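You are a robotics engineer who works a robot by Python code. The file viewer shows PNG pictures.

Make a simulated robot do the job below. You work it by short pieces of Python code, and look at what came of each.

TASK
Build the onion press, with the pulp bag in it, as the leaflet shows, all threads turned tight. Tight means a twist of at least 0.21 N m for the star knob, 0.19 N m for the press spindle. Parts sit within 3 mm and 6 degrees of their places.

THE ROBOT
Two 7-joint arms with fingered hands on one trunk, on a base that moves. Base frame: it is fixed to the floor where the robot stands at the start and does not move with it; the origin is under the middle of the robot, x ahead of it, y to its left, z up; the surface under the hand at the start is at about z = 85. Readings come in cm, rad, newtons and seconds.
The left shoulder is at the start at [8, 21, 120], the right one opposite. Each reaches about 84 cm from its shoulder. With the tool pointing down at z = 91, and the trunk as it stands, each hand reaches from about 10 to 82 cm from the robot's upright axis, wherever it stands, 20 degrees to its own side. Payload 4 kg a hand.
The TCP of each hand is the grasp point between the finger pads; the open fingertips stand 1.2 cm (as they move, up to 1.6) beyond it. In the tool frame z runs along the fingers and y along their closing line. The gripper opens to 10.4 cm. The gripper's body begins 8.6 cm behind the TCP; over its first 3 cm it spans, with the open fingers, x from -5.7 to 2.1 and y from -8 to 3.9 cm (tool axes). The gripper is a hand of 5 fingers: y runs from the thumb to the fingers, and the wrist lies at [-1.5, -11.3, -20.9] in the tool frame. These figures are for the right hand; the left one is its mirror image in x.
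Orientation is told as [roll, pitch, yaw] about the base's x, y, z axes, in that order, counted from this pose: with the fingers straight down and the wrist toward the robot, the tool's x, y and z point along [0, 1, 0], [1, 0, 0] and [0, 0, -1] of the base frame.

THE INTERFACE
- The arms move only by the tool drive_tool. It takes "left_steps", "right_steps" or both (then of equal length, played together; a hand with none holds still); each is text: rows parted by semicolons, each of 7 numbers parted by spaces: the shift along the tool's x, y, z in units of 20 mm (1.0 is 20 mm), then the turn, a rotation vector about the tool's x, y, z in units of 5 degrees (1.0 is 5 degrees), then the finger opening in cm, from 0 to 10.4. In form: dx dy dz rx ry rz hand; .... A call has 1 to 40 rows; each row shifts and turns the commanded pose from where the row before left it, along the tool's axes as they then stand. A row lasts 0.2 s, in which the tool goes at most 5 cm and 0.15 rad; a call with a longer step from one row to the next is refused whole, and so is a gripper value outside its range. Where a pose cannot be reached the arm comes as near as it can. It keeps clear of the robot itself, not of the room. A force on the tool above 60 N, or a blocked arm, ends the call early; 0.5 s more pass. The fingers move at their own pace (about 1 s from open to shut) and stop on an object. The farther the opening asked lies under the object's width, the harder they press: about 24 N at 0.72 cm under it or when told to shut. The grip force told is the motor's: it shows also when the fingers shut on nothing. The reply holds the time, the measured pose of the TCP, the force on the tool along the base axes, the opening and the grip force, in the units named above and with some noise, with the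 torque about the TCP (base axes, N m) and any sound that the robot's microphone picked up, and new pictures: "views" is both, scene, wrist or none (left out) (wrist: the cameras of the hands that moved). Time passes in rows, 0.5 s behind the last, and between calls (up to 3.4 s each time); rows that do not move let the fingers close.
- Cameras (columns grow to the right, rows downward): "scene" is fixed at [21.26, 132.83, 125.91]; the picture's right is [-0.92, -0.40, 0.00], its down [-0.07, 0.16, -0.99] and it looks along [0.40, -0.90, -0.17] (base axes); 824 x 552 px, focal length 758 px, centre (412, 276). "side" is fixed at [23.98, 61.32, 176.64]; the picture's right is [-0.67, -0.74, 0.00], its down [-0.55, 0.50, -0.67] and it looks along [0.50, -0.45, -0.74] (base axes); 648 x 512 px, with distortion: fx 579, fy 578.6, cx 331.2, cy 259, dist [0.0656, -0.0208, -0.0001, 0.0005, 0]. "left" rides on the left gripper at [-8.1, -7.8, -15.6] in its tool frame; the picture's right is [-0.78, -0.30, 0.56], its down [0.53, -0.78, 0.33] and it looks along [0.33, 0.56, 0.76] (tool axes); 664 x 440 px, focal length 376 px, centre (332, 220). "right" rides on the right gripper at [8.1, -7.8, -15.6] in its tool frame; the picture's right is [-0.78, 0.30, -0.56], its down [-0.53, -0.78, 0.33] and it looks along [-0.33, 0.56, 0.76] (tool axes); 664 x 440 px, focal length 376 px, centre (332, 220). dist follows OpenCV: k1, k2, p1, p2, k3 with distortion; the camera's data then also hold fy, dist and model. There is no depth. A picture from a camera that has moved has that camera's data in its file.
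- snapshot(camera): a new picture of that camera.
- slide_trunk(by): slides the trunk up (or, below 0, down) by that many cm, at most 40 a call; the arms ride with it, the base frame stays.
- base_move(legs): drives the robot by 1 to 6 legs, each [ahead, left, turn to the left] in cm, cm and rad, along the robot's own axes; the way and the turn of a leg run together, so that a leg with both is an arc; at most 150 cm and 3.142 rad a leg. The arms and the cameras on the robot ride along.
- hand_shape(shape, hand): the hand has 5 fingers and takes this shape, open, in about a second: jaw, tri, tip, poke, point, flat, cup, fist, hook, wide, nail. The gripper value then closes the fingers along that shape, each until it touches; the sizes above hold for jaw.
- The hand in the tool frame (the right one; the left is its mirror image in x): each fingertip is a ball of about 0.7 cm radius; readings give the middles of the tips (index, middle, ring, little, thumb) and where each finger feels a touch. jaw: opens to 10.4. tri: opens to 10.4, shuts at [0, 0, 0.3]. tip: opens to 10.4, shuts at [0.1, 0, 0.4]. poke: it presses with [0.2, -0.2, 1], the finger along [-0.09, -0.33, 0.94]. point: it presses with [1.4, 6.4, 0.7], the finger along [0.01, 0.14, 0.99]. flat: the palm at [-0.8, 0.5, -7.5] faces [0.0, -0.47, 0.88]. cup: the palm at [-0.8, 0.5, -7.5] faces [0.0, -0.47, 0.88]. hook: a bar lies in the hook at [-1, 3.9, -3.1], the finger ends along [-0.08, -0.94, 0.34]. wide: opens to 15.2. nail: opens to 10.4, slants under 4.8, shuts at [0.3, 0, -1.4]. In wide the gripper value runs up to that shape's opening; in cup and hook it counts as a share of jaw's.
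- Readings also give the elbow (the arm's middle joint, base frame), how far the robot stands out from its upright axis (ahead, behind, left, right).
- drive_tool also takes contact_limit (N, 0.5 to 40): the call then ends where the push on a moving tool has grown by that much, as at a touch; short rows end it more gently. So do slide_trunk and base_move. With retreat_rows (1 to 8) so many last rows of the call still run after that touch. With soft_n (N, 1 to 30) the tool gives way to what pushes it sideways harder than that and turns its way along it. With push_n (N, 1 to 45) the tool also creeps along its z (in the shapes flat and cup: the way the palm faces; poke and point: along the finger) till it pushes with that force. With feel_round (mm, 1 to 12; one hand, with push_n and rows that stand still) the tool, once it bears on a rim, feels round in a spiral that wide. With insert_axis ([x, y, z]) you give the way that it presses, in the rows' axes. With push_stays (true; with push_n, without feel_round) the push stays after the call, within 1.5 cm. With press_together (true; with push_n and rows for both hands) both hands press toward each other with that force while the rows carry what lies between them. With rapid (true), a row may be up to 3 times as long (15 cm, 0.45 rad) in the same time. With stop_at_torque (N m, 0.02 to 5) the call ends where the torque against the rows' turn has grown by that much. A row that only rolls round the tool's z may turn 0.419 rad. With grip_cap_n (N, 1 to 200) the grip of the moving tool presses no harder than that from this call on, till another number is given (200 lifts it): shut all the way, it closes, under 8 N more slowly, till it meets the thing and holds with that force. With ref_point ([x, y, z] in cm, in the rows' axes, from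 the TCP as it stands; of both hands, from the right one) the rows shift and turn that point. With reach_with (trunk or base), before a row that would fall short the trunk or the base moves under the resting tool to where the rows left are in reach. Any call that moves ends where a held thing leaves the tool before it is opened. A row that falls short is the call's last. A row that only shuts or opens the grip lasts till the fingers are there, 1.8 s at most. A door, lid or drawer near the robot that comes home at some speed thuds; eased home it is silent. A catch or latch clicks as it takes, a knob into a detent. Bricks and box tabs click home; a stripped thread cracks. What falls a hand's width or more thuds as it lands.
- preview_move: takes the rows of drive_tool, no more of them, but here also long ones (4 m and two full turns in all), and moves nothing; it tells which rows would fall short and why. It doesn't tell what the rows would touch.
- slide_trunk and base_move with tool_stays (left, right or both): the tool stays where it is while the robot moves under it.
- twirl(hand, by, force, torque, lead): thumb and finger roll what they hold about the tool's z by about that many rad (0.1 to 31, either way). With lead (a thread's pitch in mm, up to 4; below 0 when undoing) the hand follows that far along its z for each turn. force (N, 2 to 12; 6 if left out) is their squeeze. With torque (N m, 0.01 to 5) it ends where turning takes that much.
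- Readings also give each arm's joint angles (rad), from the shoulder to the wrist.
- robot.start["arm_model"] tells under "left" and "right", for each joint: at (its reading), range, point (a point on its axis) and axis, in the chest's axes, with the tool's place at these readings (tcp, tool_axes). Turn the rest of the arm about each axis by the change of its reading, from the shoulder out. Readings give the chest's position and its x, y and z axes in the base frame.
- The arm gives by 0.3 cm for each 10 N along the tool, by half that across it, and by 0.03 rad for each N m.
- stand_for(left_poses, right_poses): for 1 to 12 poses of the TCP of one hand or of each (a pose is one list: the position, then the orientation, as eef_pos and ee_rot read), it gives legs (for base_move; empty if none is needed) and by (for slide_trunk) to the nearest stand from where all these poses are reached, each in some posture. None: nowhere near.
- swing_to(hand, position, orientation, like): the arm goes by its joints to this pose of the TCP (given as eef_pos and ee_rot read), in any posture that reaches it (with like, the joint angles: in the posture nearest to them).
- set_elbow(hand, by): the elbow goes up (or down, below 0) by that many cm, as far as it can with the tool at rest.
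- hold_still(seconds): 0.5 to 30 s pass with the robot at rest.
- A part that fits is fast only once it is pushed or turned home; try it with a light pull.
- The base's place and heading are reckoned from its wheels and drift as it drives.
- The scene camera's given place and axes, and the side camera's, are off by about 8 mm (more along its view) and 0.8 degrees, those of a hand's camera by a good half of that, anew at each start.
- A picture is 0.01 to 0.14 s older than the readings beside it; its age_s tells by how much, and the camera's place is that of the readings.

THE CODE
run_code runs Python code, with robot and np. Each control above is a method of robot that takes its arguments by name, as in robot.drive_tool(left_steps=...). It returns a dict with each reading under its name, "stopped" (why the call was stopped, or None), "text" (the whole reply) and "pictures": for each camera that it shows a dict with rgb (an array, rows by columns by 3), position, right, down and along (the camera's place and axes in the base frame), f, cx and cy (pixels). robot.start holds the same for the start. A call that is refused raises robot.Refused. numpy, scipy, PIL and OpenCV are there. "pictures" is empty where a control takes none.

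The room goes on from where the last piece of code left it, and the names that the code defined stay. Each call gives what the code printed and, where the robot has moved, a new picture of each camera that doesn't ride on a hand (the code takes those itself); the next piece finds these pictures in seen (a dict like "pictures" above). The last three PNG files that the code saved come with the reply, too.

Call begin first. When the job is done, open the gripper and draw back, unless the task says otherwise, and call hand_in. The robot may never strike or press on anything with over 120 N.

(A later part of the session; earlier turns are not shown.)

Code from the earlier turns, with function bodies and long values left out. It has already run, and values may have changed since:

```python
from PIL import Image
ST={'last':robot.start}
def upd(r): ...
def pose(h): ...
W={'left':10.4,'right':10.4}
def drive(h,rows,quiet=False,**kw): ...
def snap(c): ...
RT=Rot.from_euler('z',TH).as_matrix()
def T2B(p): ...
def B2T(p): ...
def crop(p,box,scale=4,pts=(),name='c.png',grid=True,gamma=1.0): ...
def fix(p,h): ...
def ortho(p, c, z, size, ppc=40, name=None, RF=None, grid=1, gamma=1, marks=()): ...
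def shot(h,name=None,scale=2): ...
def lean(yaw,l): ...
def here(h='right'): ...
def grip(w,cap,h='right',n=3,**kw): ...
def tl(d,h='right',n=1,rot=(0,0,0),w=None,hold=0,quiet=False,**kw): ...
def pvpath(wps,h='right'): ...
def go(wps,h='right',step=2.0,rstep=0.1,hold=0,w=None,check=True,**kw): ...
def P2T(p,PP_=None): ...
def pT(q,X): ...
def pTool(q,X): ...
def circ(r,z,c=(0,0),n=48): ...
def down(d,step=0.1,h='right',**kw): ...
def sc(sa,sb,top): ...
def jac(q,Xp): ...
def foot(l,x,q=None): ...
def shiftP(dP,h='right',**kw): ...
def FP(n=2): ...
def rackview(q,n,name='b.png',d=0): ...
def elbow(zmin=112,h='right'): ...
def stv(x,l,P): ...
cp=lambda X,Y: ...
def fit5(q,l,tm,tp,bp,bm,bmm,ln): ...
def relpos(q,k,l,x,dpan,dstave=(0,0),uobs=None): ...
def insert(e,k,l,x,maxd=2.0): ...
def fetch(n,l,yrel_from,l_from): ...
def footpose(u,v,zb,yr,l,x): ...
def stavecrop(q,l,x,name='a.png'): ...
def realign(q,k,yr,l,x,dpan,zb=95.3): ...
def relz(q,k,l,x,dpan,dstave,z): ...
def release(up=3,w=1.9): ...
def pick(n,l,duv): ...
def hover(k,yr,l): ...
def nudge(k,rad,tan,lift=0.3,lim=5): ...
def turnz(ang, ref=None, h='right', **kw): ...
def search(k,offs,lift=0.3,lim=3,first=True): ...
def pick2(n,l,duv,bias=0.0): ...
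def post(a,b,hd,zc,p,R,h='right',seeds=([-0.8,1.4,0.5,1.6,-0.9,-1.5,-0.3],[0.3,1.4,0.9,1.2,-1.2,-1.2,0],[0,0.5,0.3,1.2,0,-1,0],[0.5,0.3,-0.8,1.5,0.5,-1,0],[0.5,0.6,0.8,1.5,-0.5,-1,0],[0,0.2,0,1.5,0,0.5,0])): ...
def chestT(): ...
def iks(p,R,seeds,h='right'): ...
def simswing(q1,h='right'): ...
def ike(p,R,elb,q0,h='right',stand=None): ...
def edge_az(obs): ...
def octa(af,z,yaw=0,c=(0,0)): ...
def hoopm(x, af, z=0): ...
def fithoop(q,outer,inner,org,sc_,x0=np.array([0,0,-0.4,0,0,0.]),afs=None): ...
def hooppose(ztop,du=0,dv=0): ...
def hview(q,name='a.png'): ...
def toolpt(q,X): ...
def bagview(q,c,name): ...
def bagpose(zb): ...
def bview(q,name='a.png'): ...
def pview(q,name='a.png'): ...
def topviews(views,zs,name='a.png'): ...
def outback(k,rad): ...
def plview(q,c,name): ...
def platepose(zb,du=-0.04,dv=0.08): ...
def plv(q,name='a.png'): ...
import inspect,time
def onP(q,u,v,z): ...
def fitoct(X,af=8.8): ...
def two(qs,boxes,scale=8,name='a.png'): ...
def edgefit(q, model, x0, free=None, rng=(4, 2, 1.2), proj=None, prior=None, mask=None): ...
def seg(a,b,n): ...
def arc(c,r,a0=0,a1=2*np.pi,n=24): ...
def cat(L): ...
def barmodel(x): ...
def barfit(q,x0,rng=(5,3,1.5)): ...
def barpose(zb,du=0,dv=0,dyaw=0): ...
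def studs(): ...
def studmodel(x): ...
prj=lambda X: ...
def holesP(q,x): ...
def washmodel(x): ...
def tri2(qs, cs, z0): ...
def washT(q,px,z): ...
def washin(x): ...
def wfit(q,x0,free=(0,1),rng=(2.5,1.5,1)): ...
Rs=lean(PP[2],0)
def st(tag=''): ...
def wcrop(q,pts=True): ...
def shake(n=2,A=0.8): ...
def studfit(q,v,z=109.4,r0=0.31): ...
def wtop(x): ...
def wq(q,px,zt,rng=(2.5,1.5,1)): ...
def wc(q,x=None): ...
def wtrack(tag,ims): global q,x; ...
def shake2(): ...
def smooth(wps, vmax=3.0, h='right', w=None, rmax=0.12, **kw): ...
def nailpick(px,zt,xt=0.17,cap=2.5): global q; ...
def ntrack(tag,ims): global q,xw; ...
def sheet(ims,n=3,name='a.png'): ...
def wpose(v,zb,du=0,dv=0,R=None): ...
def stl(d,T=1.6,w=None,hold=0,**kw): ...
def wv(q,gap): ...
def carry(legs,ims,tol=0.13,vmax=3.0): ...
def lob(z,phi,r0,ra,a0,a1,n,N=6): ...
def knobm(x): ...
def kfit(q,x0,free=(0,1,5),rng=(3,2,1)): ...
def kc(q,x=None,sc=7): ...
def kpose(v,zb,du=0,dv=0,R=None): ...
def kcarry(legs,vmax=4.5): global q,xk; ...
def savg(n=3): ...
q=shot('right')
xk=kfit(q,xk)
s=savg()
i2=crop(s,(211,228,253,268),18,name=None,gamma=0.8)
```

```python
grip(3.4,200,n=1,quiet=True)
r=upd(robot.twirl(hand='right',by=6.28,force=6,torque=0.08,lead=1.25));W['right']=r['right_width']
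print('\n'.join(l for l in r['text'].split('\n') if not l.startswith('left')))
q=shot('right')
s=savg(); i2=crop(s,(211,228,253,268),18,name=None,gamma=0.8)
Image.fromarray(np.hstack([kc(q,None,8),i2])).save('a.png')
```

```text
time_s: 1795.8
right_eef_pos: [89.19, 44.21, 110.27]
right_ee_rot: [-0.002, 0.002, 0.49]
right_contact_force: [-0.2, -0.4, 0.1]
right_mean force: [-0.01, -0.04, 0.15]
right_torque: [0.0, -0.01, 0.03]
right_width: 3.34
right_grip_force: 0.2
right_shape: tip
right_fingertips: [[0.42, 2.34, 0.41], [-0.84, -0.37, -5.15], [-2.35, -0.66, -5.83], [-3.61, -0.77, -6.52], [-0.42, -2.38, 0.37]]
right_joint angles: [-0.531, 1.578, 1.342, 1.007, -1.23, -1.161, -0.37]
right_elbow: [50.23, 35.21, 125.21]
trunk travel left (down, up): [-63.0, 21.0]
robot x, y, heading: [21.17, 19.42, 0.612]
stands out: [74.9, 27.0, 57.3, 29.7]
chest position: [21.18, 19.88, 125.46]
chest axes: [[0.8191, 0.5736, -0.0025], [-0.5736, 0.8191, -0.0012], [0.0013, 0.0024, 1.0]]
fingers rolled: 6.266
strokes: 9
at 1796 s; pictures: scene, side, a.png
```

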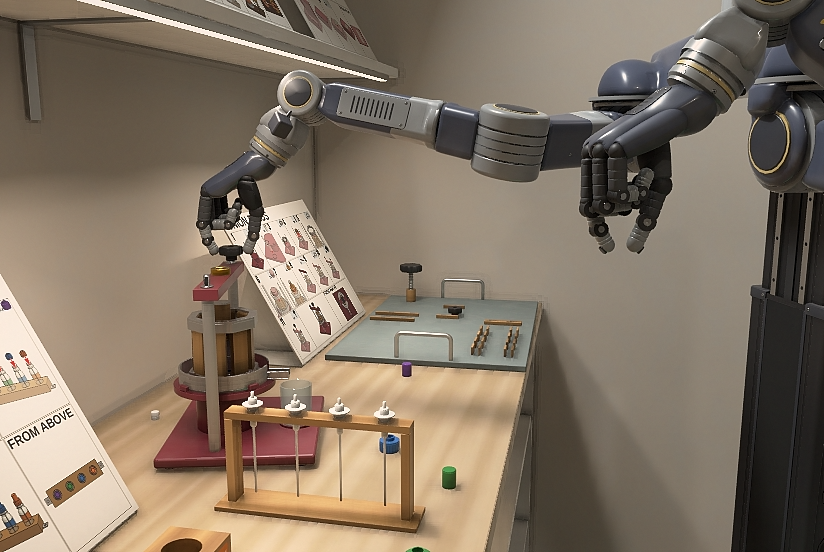

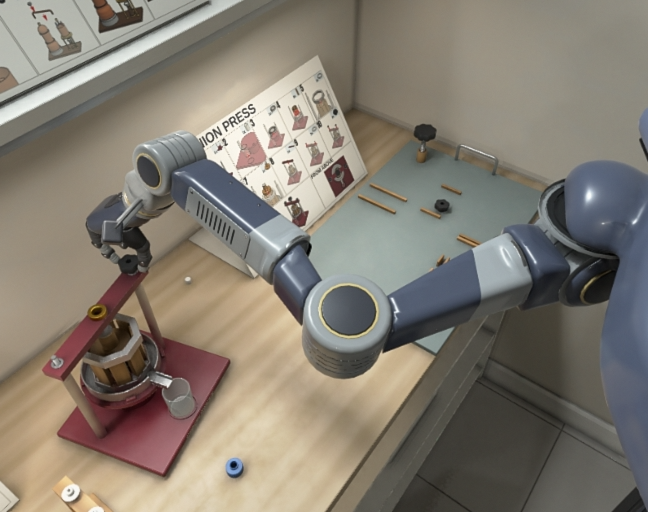

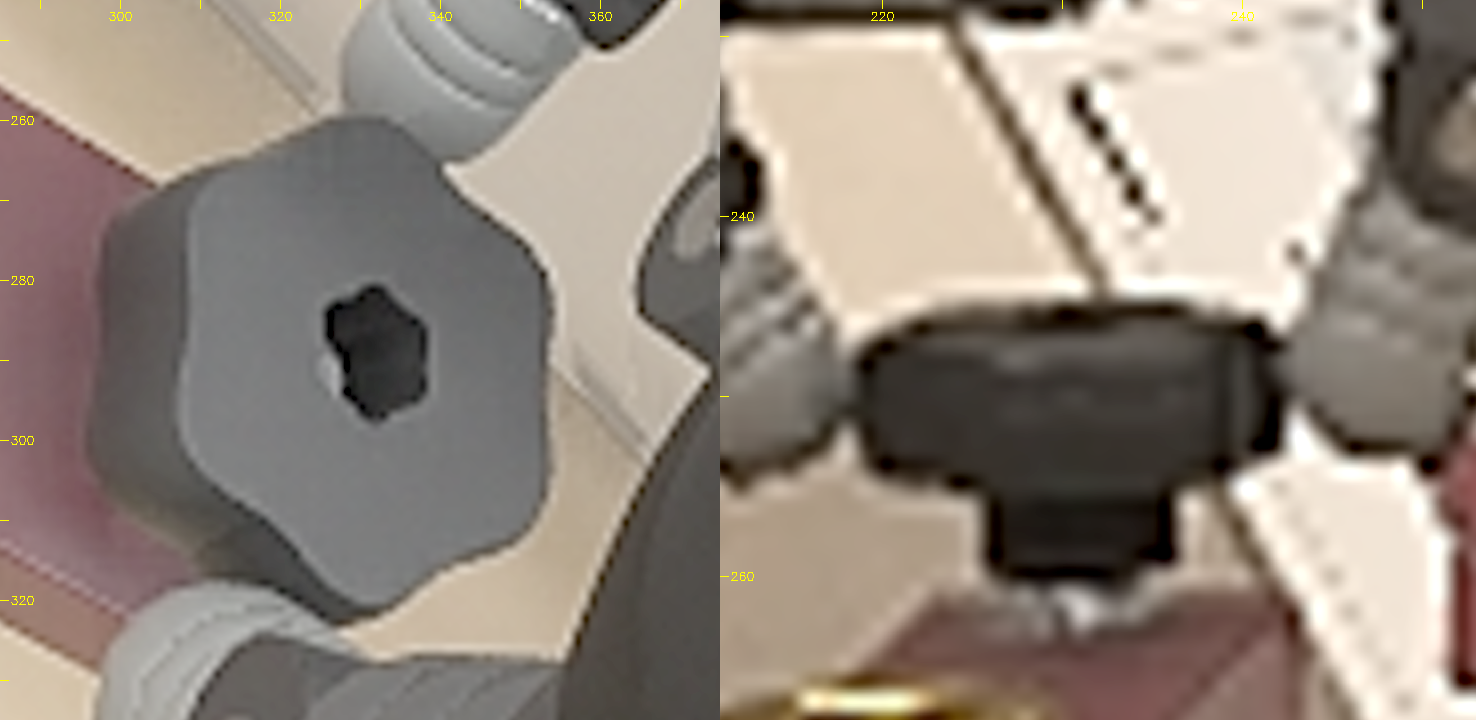

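```python
def kfind(q,x0):
    best=None
    for ph in np.arange(0,1.047,0.13):
        x=np.array(x0);x[3:5]=0;x[5]=ph
        x,e,n,t=edgefit(q,knobm,x,free=[0,1,5],rng=(3,1.5))
        sc=n/(0.15+e)
        if best is None or sc>best[0]: best=(sc,x)
    return kfit(q,best[1],rng=(1.5,1))
xk=kfind(q,xk);kfit(q,xk,(0,1,2,3,4,5))
def tw(by,force=6,torque=0.08,lead=1.25):
    kw=dict(hand='right',by=by,force=force,lead=lead)
    if torque: kw['torque']=torque
    r=upd(robot.twirl(**kw));W['right']=r['right_width']
    print([l for l in r['text'].split('\n') if not l.startswith(('left','chest','trunk','robot','stands','right_shape','right_fingertips','right_elbow'))]);return r
r=tw(12.5,lead=1.4)
q=shot('right');xk=kfind(q,xk);kfit(q,xk,(0,1,2,3,4,5))
s=savg(); i2=crop(s,(211,228,253,268),18,name=None,gamma=0.8)
Image.fromarray(np.hstack([kc(q,xk,8),i2])).save('a.png')
```

```text
knob [0.062, -0.114, -0.28, 0.0, 0.0, 1.267, 1.506, 0.101, 1.168, 0.429] 0.25 46
knob [0.032, -0.083, -0.219, 0.005, 0.011, 1.254, 1.506, 0.101, 1.168, 0.429] 0.18 45
['time_s: 1830.6', 'right_eef_pos: [89.19, 44.26, 110.0]', 'right_ee_rot: [-0.002, 0.003, 0.489]', 'right_contact_force: [-0.6, 0.1, -0.6]', 'right_mean force: [0.1, 0.36, 0.15]', 'right_torque: [0.0, 0.01, 0.04]', 'right_width: 3.17', 'right_grip_force: 0.1', 'right_joint angles: [-0.531, 1.573, 1.344, 1.009, -1.227, -1.157, -0.372]', 'fingers rolled: 11.659', 'strokes: 16', 'stopped: the twist at the wrist rose to the torque asked for']
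knob [0.105, -0.143, -0.28, 0.0, 0.0, 0.619, 1.506, 0.101, 1.168, 0.429] 0.42 49
knob [0.052, -0.095, -0.177, -0.004, 0.027, 0.601, 1.506, 0.101, 1.168, 0.429] 0.18 49
at 1831 s; pictures: scene, side, a.png
```

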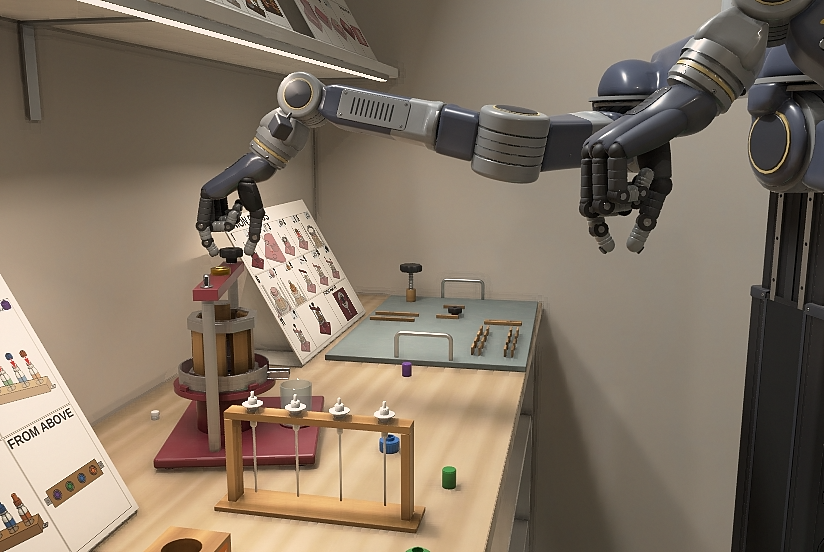

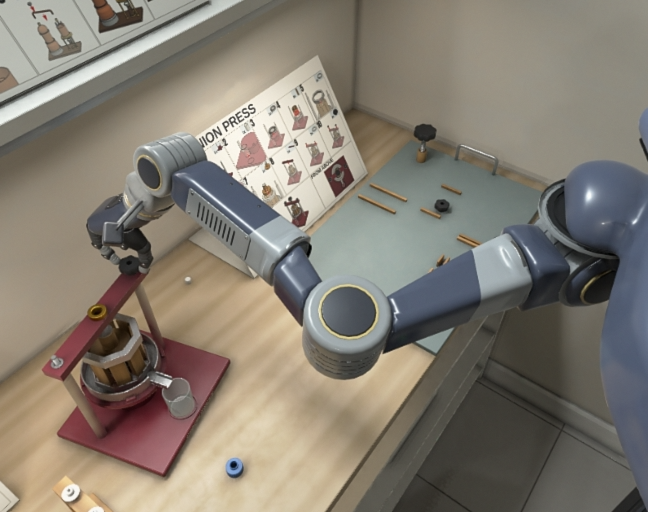

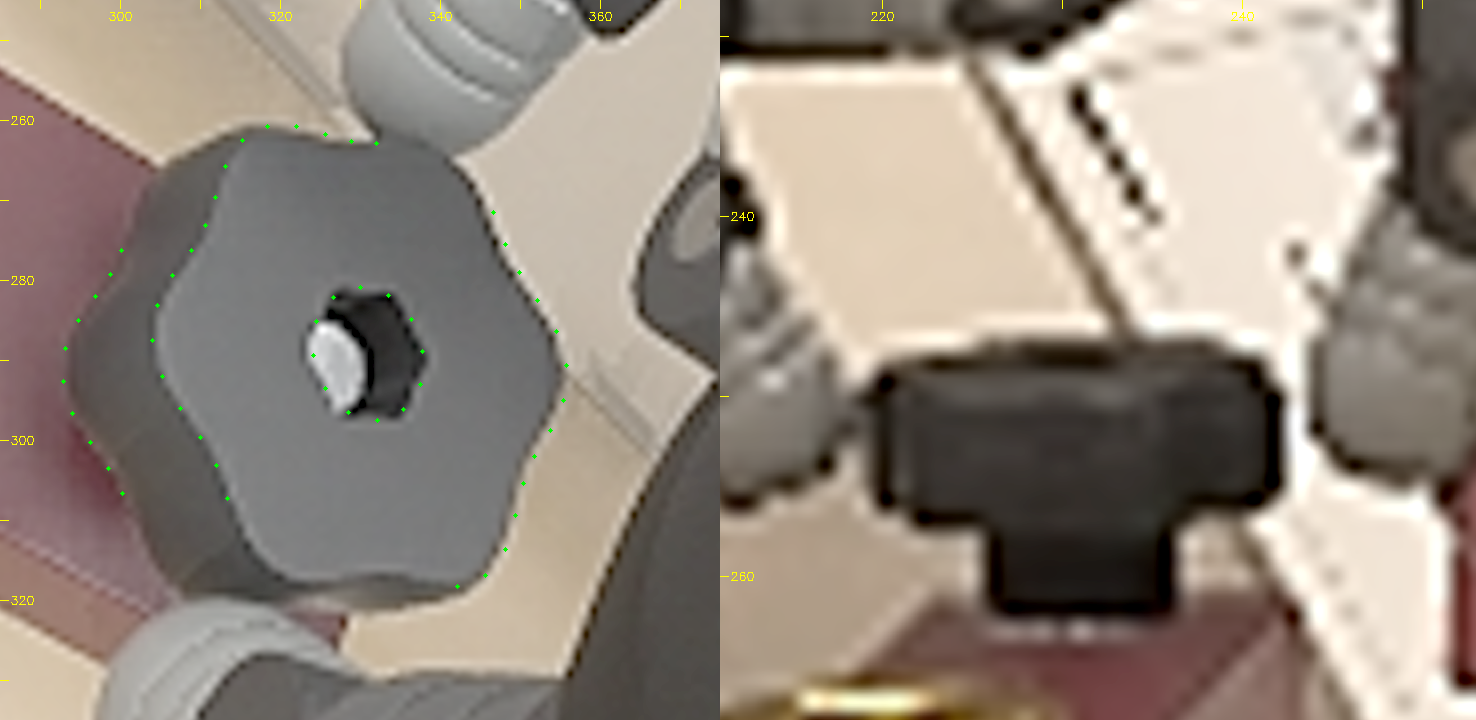

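```python
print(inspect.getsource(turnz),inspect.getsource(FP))
def tq(n=4):
    T=[];F=[]
    for i in range(n):
        r=upd(robot.hold_still(seconds=0.5));T.append(r['right_torque']);F.append(r['right_mean force'])
    T=np.mean(T,0);F=np.mean(F,0);R=pose('right')[1]
    return R.T@T,R.T@F
grip(4.3,200,n=3,quiet=True)
xk[2]=-0.18;xk=kfit(q,xk)
tl([xk[0]-0.02,xk[1]+0.1,0.08],n=1,quiet=True)
tl([0,0,0],n=8,rot=(0,0,0.6),ref_point=[0.02,-0.1,0],hold=2,quiet=True)
q=shot('right');xk[:3]=[0.02,-0.1,-0.26];xk=kfind(q,xk);kfit(q,xk,(0,1,2,3,4,5));st()
T0,F0=tq(6);print('zero',T0.round(3).tolist(),F0)
Image.fromarray(kc(q,xk,8)).save('a.png')
```

```text
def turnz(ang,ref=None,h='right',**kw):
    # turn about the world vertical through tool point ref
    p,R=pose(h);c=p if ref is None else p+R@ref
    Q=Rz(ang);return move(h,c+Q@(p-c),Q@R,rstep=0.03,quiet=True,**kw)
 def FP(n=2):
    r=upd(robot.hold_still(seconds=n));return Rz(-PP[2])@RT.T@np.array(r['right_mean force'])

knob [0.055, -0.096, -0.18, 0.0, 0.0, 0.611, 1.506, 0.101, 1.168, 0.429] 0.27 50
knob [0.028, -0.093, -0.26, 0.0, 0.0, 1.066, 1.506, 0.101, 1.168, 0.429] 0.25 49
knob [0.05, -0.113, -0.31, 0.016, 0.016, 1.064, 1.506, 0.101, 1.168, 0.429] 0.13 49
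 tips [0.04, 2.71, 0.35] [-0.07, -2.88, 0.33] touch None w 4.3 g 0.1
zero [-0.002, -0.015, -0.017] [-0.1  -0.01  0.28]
at 1838 s; pictures: scene, side, a.png
```

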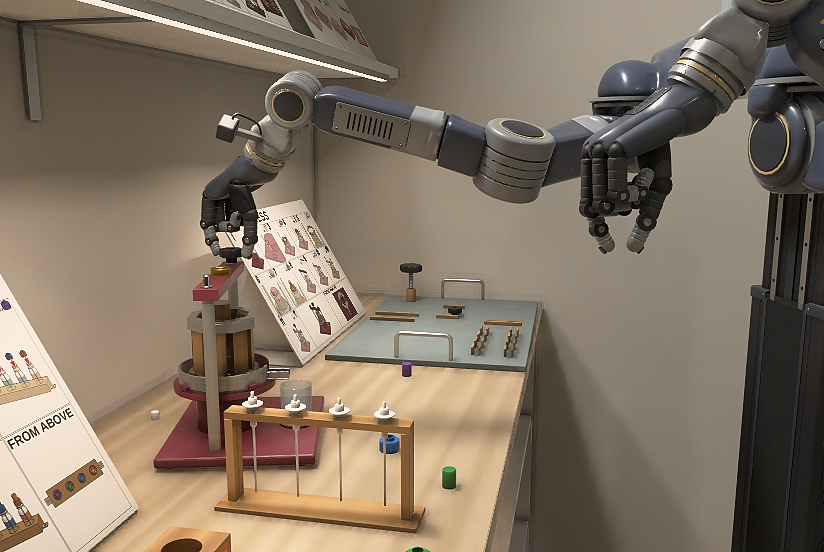

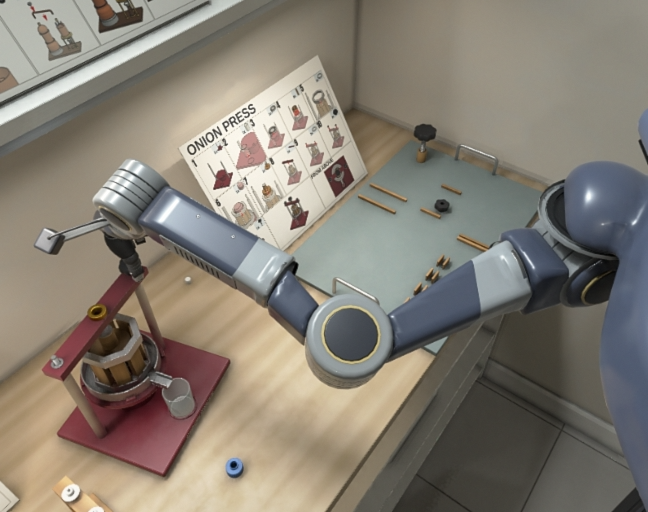

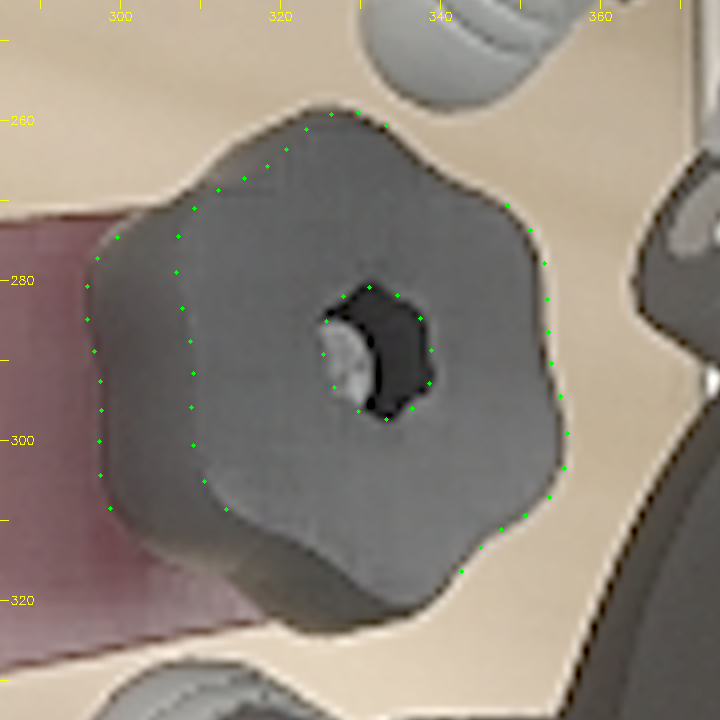

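```python
def tighten(target,fit,x,maxturn=0.7,step=0.05,cap=20,ref=(0.03,-0.1,0),T0=None):
    grip(0,8,n=3,quiet=True);grip(0,cap,n=2,quiet=True)
    q=shot('right');x=fit(q,x);ph0=x[5];T,F=tq(3);st('grip');print('T',(T-T0).round(3).tolist(),'F',F);tot=0;log=[]
    while tot<maxturn-1e-6:
        r=tl([0,0,0],n=2,rot=(0,0,step),ref_point=list(ref),quiet=True);tot+=step
        heard=[l for l in r['text'].split('\n') if 'heard' in l]
        T,F=tq(3);q=snapq();x,e,n,_=edgefit(q,MODEL[0],x,free=[0,1,5],rng=(3,2,1))
        tz=-(T[2]-T0[2]-(ref[0]*F[1]-ref[1]*F[0])/100)
        print('hand %.2f knob %.3f twist %.3f'%(tot,tot+x[5]-ph0,tz),'F',F.round(1),'xy',x[:2].round(2),'g',ST['last']['right_grip_force'],heard);log.append((tot,tot+x[5]-ph0,tz))
        if tz>=target or r['stopped'] or heard or np.hypot(F[0],F[1])>10: break
    return x,q,log
def snapq(h='right'):
    p=snap(h);p['tcp'],p['R']=pose(h);p['ft']=np.array(ST['last'][h+'_fingertips']);return fix(p,h)
MODEL=[knobm]
xk,q,log=tighten(0.29,kfit,xk,maxturn=0.5,T0=T0)
Image.fromarray(kc(q,xk,8)).save('a.png')
```

```text
knob [0.182, -0.084, -0.26, 0.0, 0.0, 0.96, 1.506, 0.101, 1.168, 0.429] 0.25 49
grip tips [-0.05, 1.76, 0.25] [0.14, -1.92, 0.31] touch ([0.01, 1.42, 0.27], [0.05, -1.44, 0.3]) w 2.29 g 20.5
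T [-0.009, 0.013, -0.037] F [-2.22 -1.32 -0.14]
hand 0.05 knob 0.163 twist 0.092 F [-1.1 -0.5 -0. ] xy [ 0.03 -0.07] g 19.7 []
hand 0.10 knob 0.169 twist 0.096 F [ 2.5 -0.  -0.2] xy [-0.   -0.05] g 19.0 []
hand 0.15 knob 0.201 twist 0.105 F [ 2.2  0.  -0. ] xy [ 0.02 -0.04] g 19.8 []
hand 0.20 knob 0.251 twist 0.106 F [ 2.6  0.3 -0.1] xy [ 0.   -0.03] g 20.5 []
hand 0.25 knob 0.302 twist 0.109 F [ 2.6 -0.6  0. ] xy [ 0.   -0.05] g 19.7 []
hand 0.30 knob 0.331 twist 0.149 F [ 2.8 -0.   0.1] xy [-0.02 -0.03] g 20.0 []
hand 0.35 knob 0.368 twist 0.126 F [ 2.6 -0.3  0.1] xy [ 0.01 -0.06] g 20.2 []
hand 0.40 knob 0.403 twist 0.158 F [ 1.5 -0.8  0.2] xy [ 0.05 -0.04] g 20.6 []
hand 0.45 knob 0.470 twist 0.152 F [-0.3 -1.9 -0.1] xy [ 0.05 -0.07] g 20.1 []
hand 0.50 knob 0.526 twist 0.165 F [-0.9 -2.1 -0. ] xy [ 0.08 -0.08] g 19.8 []
at 1864 s; pictures: scene, side, a.png
```

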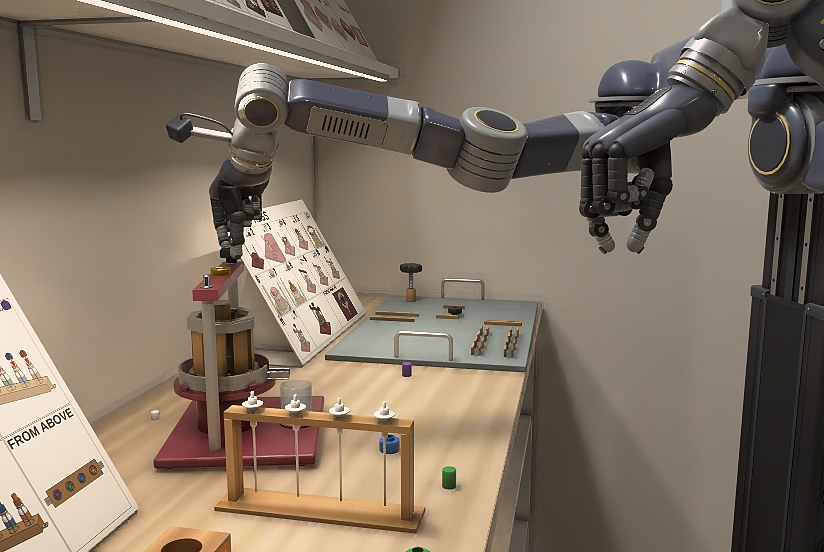

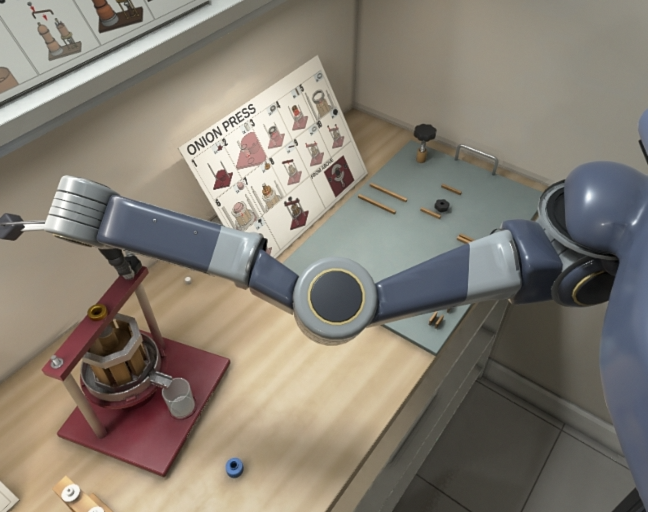

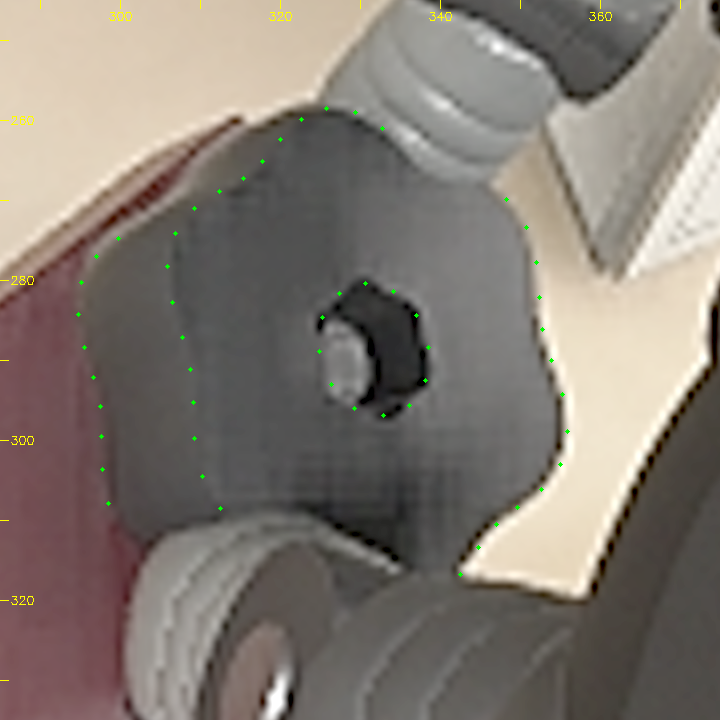

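```python
def rewind(ang,ref=(0.03,-0.1,0),wopen=4.3,back=0.05):
    tl([0,0,0],n=1,rot=(0,0,-back),ref_point=list(ref),quiet=True)
    grip(0,6,n=2,quiet=True)
    drive('right',[[0,0,0,0,0,0,w] for w in (wopen-1.2,wopen-0.6,wopen,wopen,wopen)],quiet=True)
    tl([0,0,0],n=int(np.ceil(abs(ang)/0.09)),rot=(0,0,-(ang-back)),ref_point=list(ref),hold=2,quiet=True)
rewind(1.047+0.06)
q=shot('right');xk[:3]=[0.02,-0.1,-0.26];xk=kfind(q,xk);print(here())
tl([xk[0]-0.02,xk[1]+0.1,0],n=1,hold=1,quiet=True)
T0,F0=tq(6);print('zero',T0.round(3).tolist(),F0)
xk,q,log=tighten(0.29,kfit,xk,maxturn=0.96,step=0.08,T0=T0)
Image.fromarray(kc(q,xk,8)).save('a.png')
```

```text
knob [0.038, -0.117, -0.26, 0.0, 0.0, -0.032, 1.506, 0.101, 1.168, 0.429] 0.23 48
(array([ 96.31,  25.05, 109.94]), array([[-0.29,  0.96,  0.  ],
       [ 0.96,  0.29, -0.  ],
       [-0.  ,  0.  , -1.  ]]))
zero [0.003, -0.008, -0.002] [-0.06  0.02 -0.02]
knob [0.081, -0.104, -0.26, 0.0, 0.0, -0.079, 1.506, 0.101, 1.168, 0.429] 0.21 48
grip tips [0.04, 1.79, 0.4] [0.15, -1.89, 0.33] touch ([0.12, 1.33, 0.47], [0.21, -1.4, 0.23]) w 1.96 g 20.2
T [0.043, 0.007, -0.168] F [1.96 1.91 0.03]
hand 0.08 knob 0.085 twist 0.194 F [ 1.7  1.8 -0. ] xy [ 0.1  -0.06] g 20.2 []
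hand 0.16 knob 0.154 twist 0.217 F [ 1.9 -0.3 -0.2] xy [ 0.11 -0.08] g 19.5 []
hand 0.24 knob 0.216 twist 0.207 F [ 2.  -0.8  0.1] xy [ 0.08 -0.09] g 19.7 []
hand 0.32 knob 0.305 twist 0.230 F [ 1.7 -1.5 -0.1] xy [ 0.12 -0.1 ] g 20.4 []
hand 0.40 knob 0.395 twist 0.230 F [ 1.7 -0.9  0.3] xy [ 0.15 -0.09] g 20.0 []
hand 0.48 knob 0.454 twist 0.253 F [ 1.5 -2.   0.1] xy [ 0.15 -0.09] g 20.2 []
hand 0.56 knob 0.518 twist 0.280 F [ 1.7 -1.3 -0.2] xy [ 0.13 -0.1 ] g 20.1 []
hand 0.64 knob 0.583 twist 0.287 F [ 2.3 -0.2 -0.1] xy [ 0.15 -0.1 ] g 19.9 []
hand 0.72 knob 0.653 twist 0.321 F [ 2.1 -0.2  0.1] xy [ 0.17 -0.09] g 19.9 []
at 1900 s; pictures: scene, side, a.png
```

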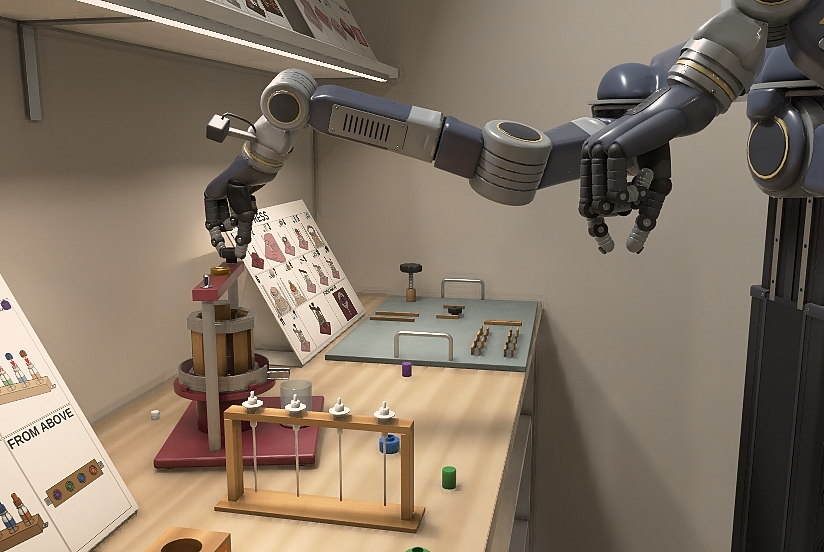

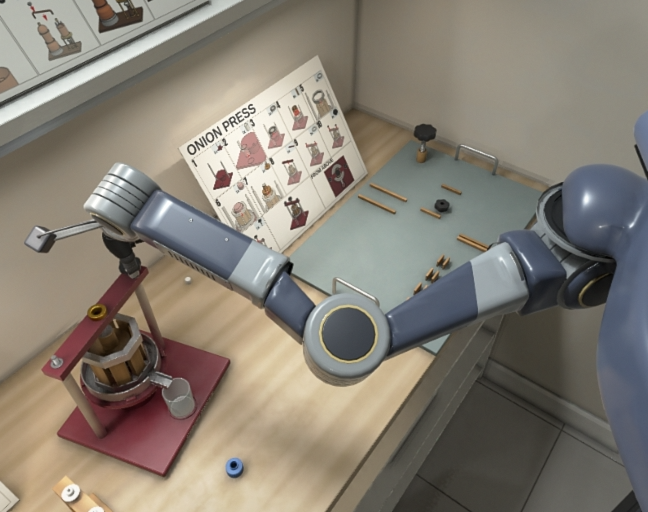

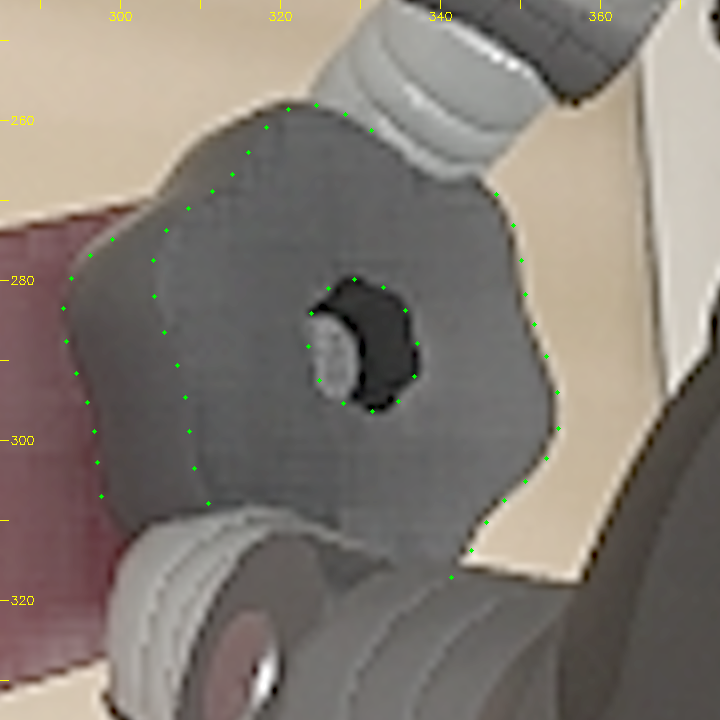

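```python
def kyaw(q,x):
    d=RT.T@q['R']@[np.cos(x[5]),np.sin(x[5]),0];return np.arctan2(d[1],d[0])
y1=kyaw(q,xk)
grip(0,10,n=2,quiet=True);grip(0,4,n=2,quiet=True)
drive('right',[[0,0,0,0,0,0,w] for w in (3.0,3.6,4.3,4.3,4.3)],quiet=True)
q=shot('right');xk=kfit(q,xk);y2=kyaw(q,xk);print('lobe yaw',y1,y2,'top',toolpt(q,xk[:3]));KY={'right':y2}
stl([0,0,-2.2],1.2)
r=go([(P2T([-8,-12,112.5]),lean(0,0)),(np.array([80,0,106.]),lean(-0.1,0)),(np.array([73,-30,96.]),lean(-0.3,0)),(np.array([71.5,-39,92.]),lean(-0.3,0))],hold=3,quiet=True)
qk1=shot('right','a.png');print(ST['last']['right_joint angles'],B2T(ST['last']['right_elbow']))
_=ortho(qk1,(73.6,-38.9),88.3,8,90,'c.png',gamma=0.6)
```

```text
knob [0.116, -0.102, -0.26, 0.0, 0.0, -0.167, 1.506, 0.101, 1.168, 0.429] 0.28 44
lobe yaw 1.3015603019036088 1.312666723498209 top [ -0.06  -8.65 110.29]
every row is in reach
[0.719, 1.255, 1.66, 1.433, -0.62, -1.421, -1.569] [ 67.78  -7.87 115.57]
at 1916 s; pictures: scene, side, a.png, c.png
```

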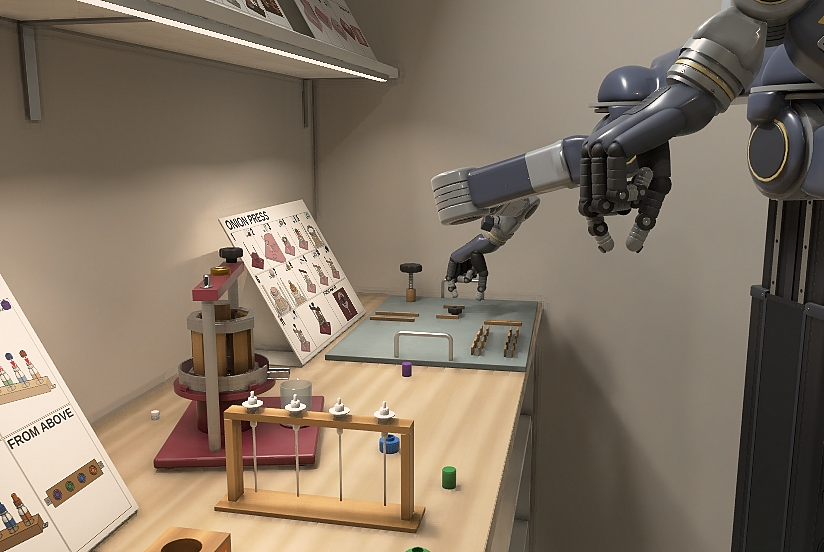

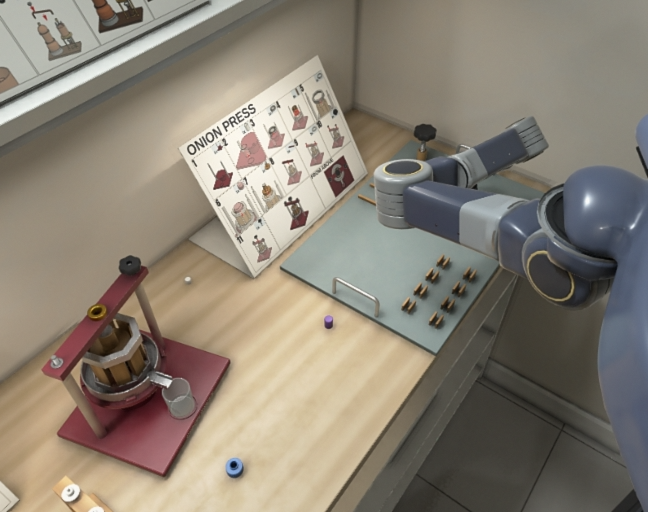

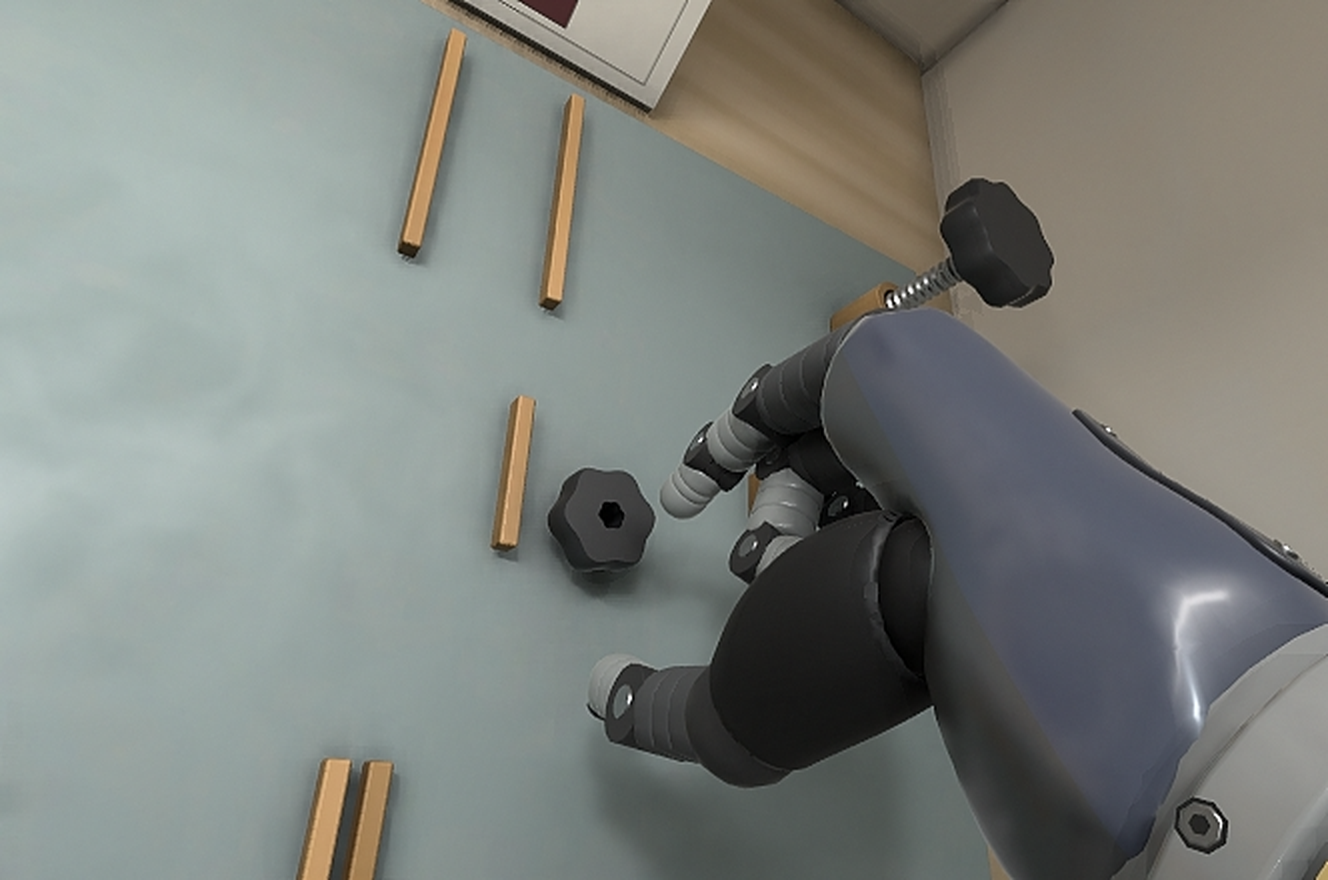

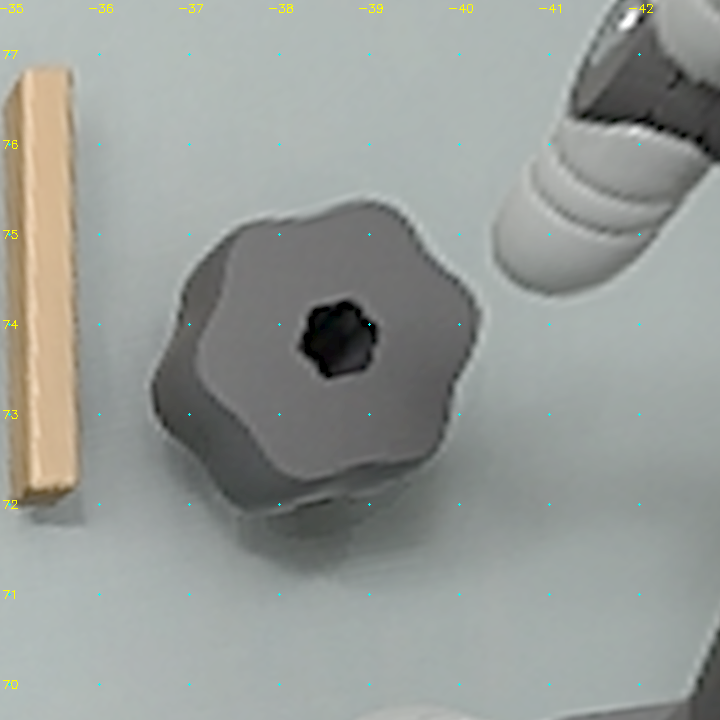

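```python
KP=np.array([73.85,-38.65,88.3]);Rk2=lean(0.17,0)
pvpath([(KP+[0,0,1.9],Rk2),(KP+[0,0,-0.3],Rk2)],'right')
r=go([(KP+[0,0,1.9]-Rk2@[0.02,-0.1,0],Rk2)],w=4.2,hold=3,step=1.0,quiet=True)
q=shot('right');d=q['R'].T@(T2B(KP)-q['tcp']);print(d,ST['last']['right_joint angles'])
xk[:6]=np.r_[d,0,0,0];xk=kfit(q,xk,rng=(4,2,1));x6=kfit(q,xk,(0,1,2,5))
ims=[kc(q,xk)]
tl([x6[0]-0.02,x6[1]+0.12,0],n=1,rot=(0,0,x6[5]),quiet=True)
r=stl([0,0,x6[2]+0.24],2.4,contact_limit=3,hold=1)
q=shot('right');xk[:6]=[0.02,-0.12,-0.24,0,0,0];xk=kfit(q,xk);kfit(q,xk,(0,1,2,3,4,5));ims.append(kc(q,xk));sheet(ims,2)
```

```text
every row is in reach
every row is in reach
[ 0.02 -0.06  1.86] [0.878, 1.22, 1.567, 1.119, -0.623, -1.58, -1.829]
knob [-0.058, -0.134, 1.86, 0.0, 0.0, -0.024, 1.506, 0.101, 1.168, 0.429] 0.23 50
knob [-0.068, -0.127, 1.884, 0.0, 0.0, -0.026, 1.506, 0.101, 1.168, 0.429] 0.23 49
knob [0.138, -0.172, -0.24, 0.0, 0.0, 0.011, 1.506, 0.101, 1.168, 0.429] 0.25 47
knob [0.093, -0.135, -0.159, 0.007, -0.002, 0.002, 1.506, 0.101, 1.168, 0.429] 0.2 47
at 1922 s; pictures: scene, side, a.png
```

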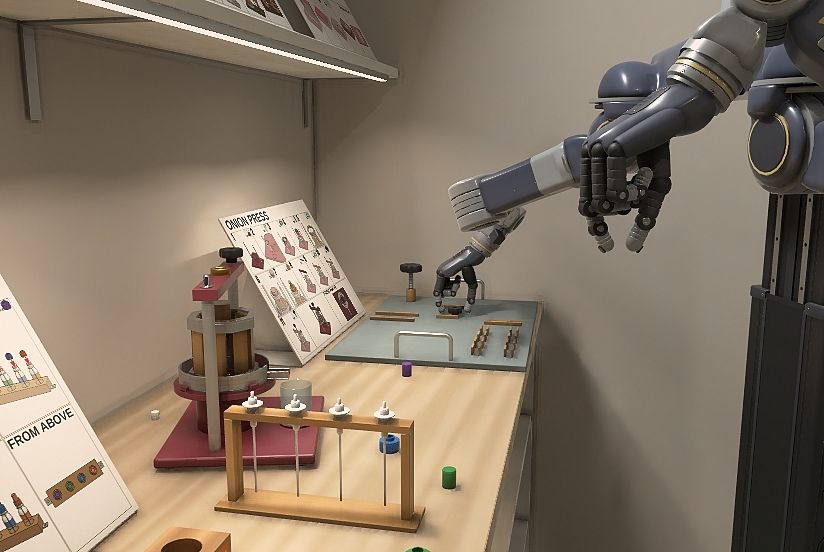

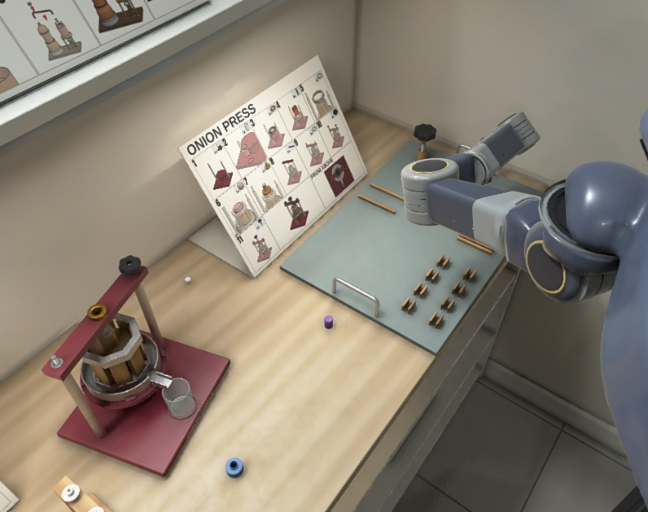

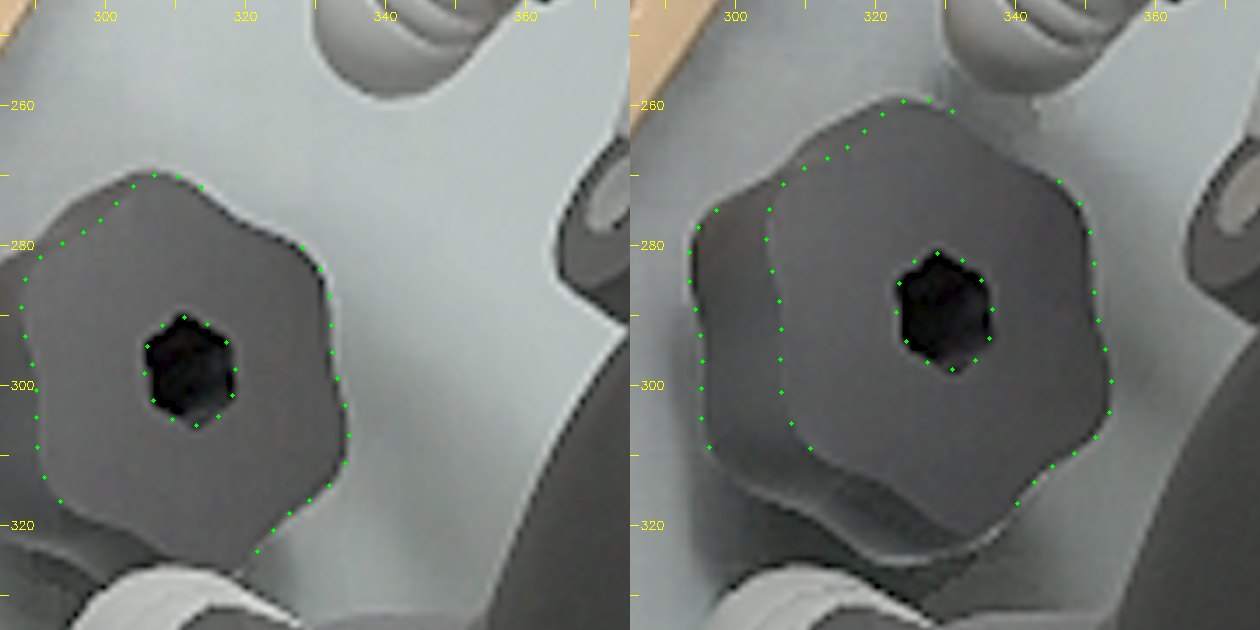

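```python
tl([0.08,0,0.1],n=1,hold=1,quiet=True)
r=grip(0,6,n=4,quiet=True);st('shut')
r=stl([0,0,-1.2],1.6,hold=1);st('lift')
q=shot('right');xk[:3]=[0.02,-0.14,-0.27];xk=kfit(q,xk);kfit(q,xk,(0,1,2,3,4,5))
legs=[[([74,-36,94],None),([76,-20,95],lean(0.1,0))],[([78,2,97],lean(0.2,0))],[([78,14,100],None),([78,23,107],Rs)],[([78,34,112],None),(P2T([-10,8,112.3]),Rs)],[kpose(8.84,110.4,-3,-2.8),kpose(8.84,109.9,0,-2.8)]]
pvpath([l[-1] for l in legs],'right')
ok=kcarry(legs)
if ok:
    upd(robot.hold_still(seconds=0.5));q=shot('right');xs,ds=studfit(q,8.84);x6=kfit(q,xk,(0,1,2,3,4,5))
    _=crop(q,(245,235,375,335),10,np.vstack([pTool(q,knobm(xk)[0]),pT(q,P2T(circ(0.31,109.4,xs[:2],12)))]),name='a.png',gamma=0.7)
    s=savg(); _=crop(s,(175,235,255,295),14,name='c.png',gamma=0.8)
```

```text
shut tips [-0.04, 2.05, 0.34] [-0.01, -1.96, 0.28] touch ([-0.03, 1.53, 0.3], [0.0, -1.46, 0.33]) w 2.74 g 6.4
lift tips [-0.04, 2.05, 0.34] [-0.01, -1.96, 0.28] touch ([0.04, 1.51, 0.29], [-0.05, -1.32, 0.31]) w 2.74 g 5.6
knob [-0.028, 0.076, -0.27, 0.0, 0.0, 0.003, 1.506, 0.101, 1.168, 0.429] 0.27 44
knob [0.077, -0.021, -0.478, 0.001, 0.01, 0.001, 1.506, 0.101, 1.168, 0.429] 0.17 48
every row is in reach
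leg tips [-0.04, 2.05, 0.34] [-0.01, -1.96, 0.28] touch ([-0.08, 1.51, 0.29], [0.01, -1.35, 0.34]) w 2.74 g 6.2
knob [-0.038, 0.076, -0.27, 0.0, 0.0, 0.007, 1.506, 0.101, 1.168, 0.429] 0.26 48
leg tips [-0.04, 2.05, 0.34] [-0.01, -1.96, 0.28] touch ([0.03, 1.54, 0.36], [-0.02, -1.4, 0.36]) w 2.74 g 5.9
knob [0.104, -0.061, -0.27, 0.0, 0.0, -0.003, 1.506, 0.101, 1.168, 0.429] 0.35 47
leg tips [-0.04, 2.05, 0.34] [-0.01, -1.96, 0.28] touch ([-0.02, 1.45, 0.27], [0.05, -1.4, 0.32]) w 2.74 g 5.8
knob [0.102, -0.075, -0.27, 0.0, 0.0, -0.01, 1.506, 0.101, 1.168, 0.429] 0.35 52
leg tips [-0.04, 2.05, 0.34] [-0.01, -1.96, 0.28] touch ([0.04, 1.55, 0.33], [-0.08, -1.39, 0.23]) w 2.74 g 6.8
knob [0.121, -0.057, -0.27, 0.0, 0.0, -0.033, 1.506, 0.101, 1.168, 0.429] 0.38 48
leg tips [-0.04, 2.05, 0.34] [-0.01, -1.96, 0.28] touch ([-0.01, 1.52, 0.21], [0.01, -1.4, 0.24]) w 2.74 g 5.8
knob [0.094, -0.07, -0.27, 0.0, 0.0, -0.015, 1.506, 0.101, 1.168, 0.429] 0.34 51
stud [  0.     8.76 109.4    0.31] 0.03 20 tool [2.57 0.03 2.26]
knob [0.034, -0.005, -0.144, 0.022, -0.011, -0.003, 1.506, 0.101, 1.168, 0.429] 0.2 49
at 1962 s; pictures: scene, side, a.png, c.png
```

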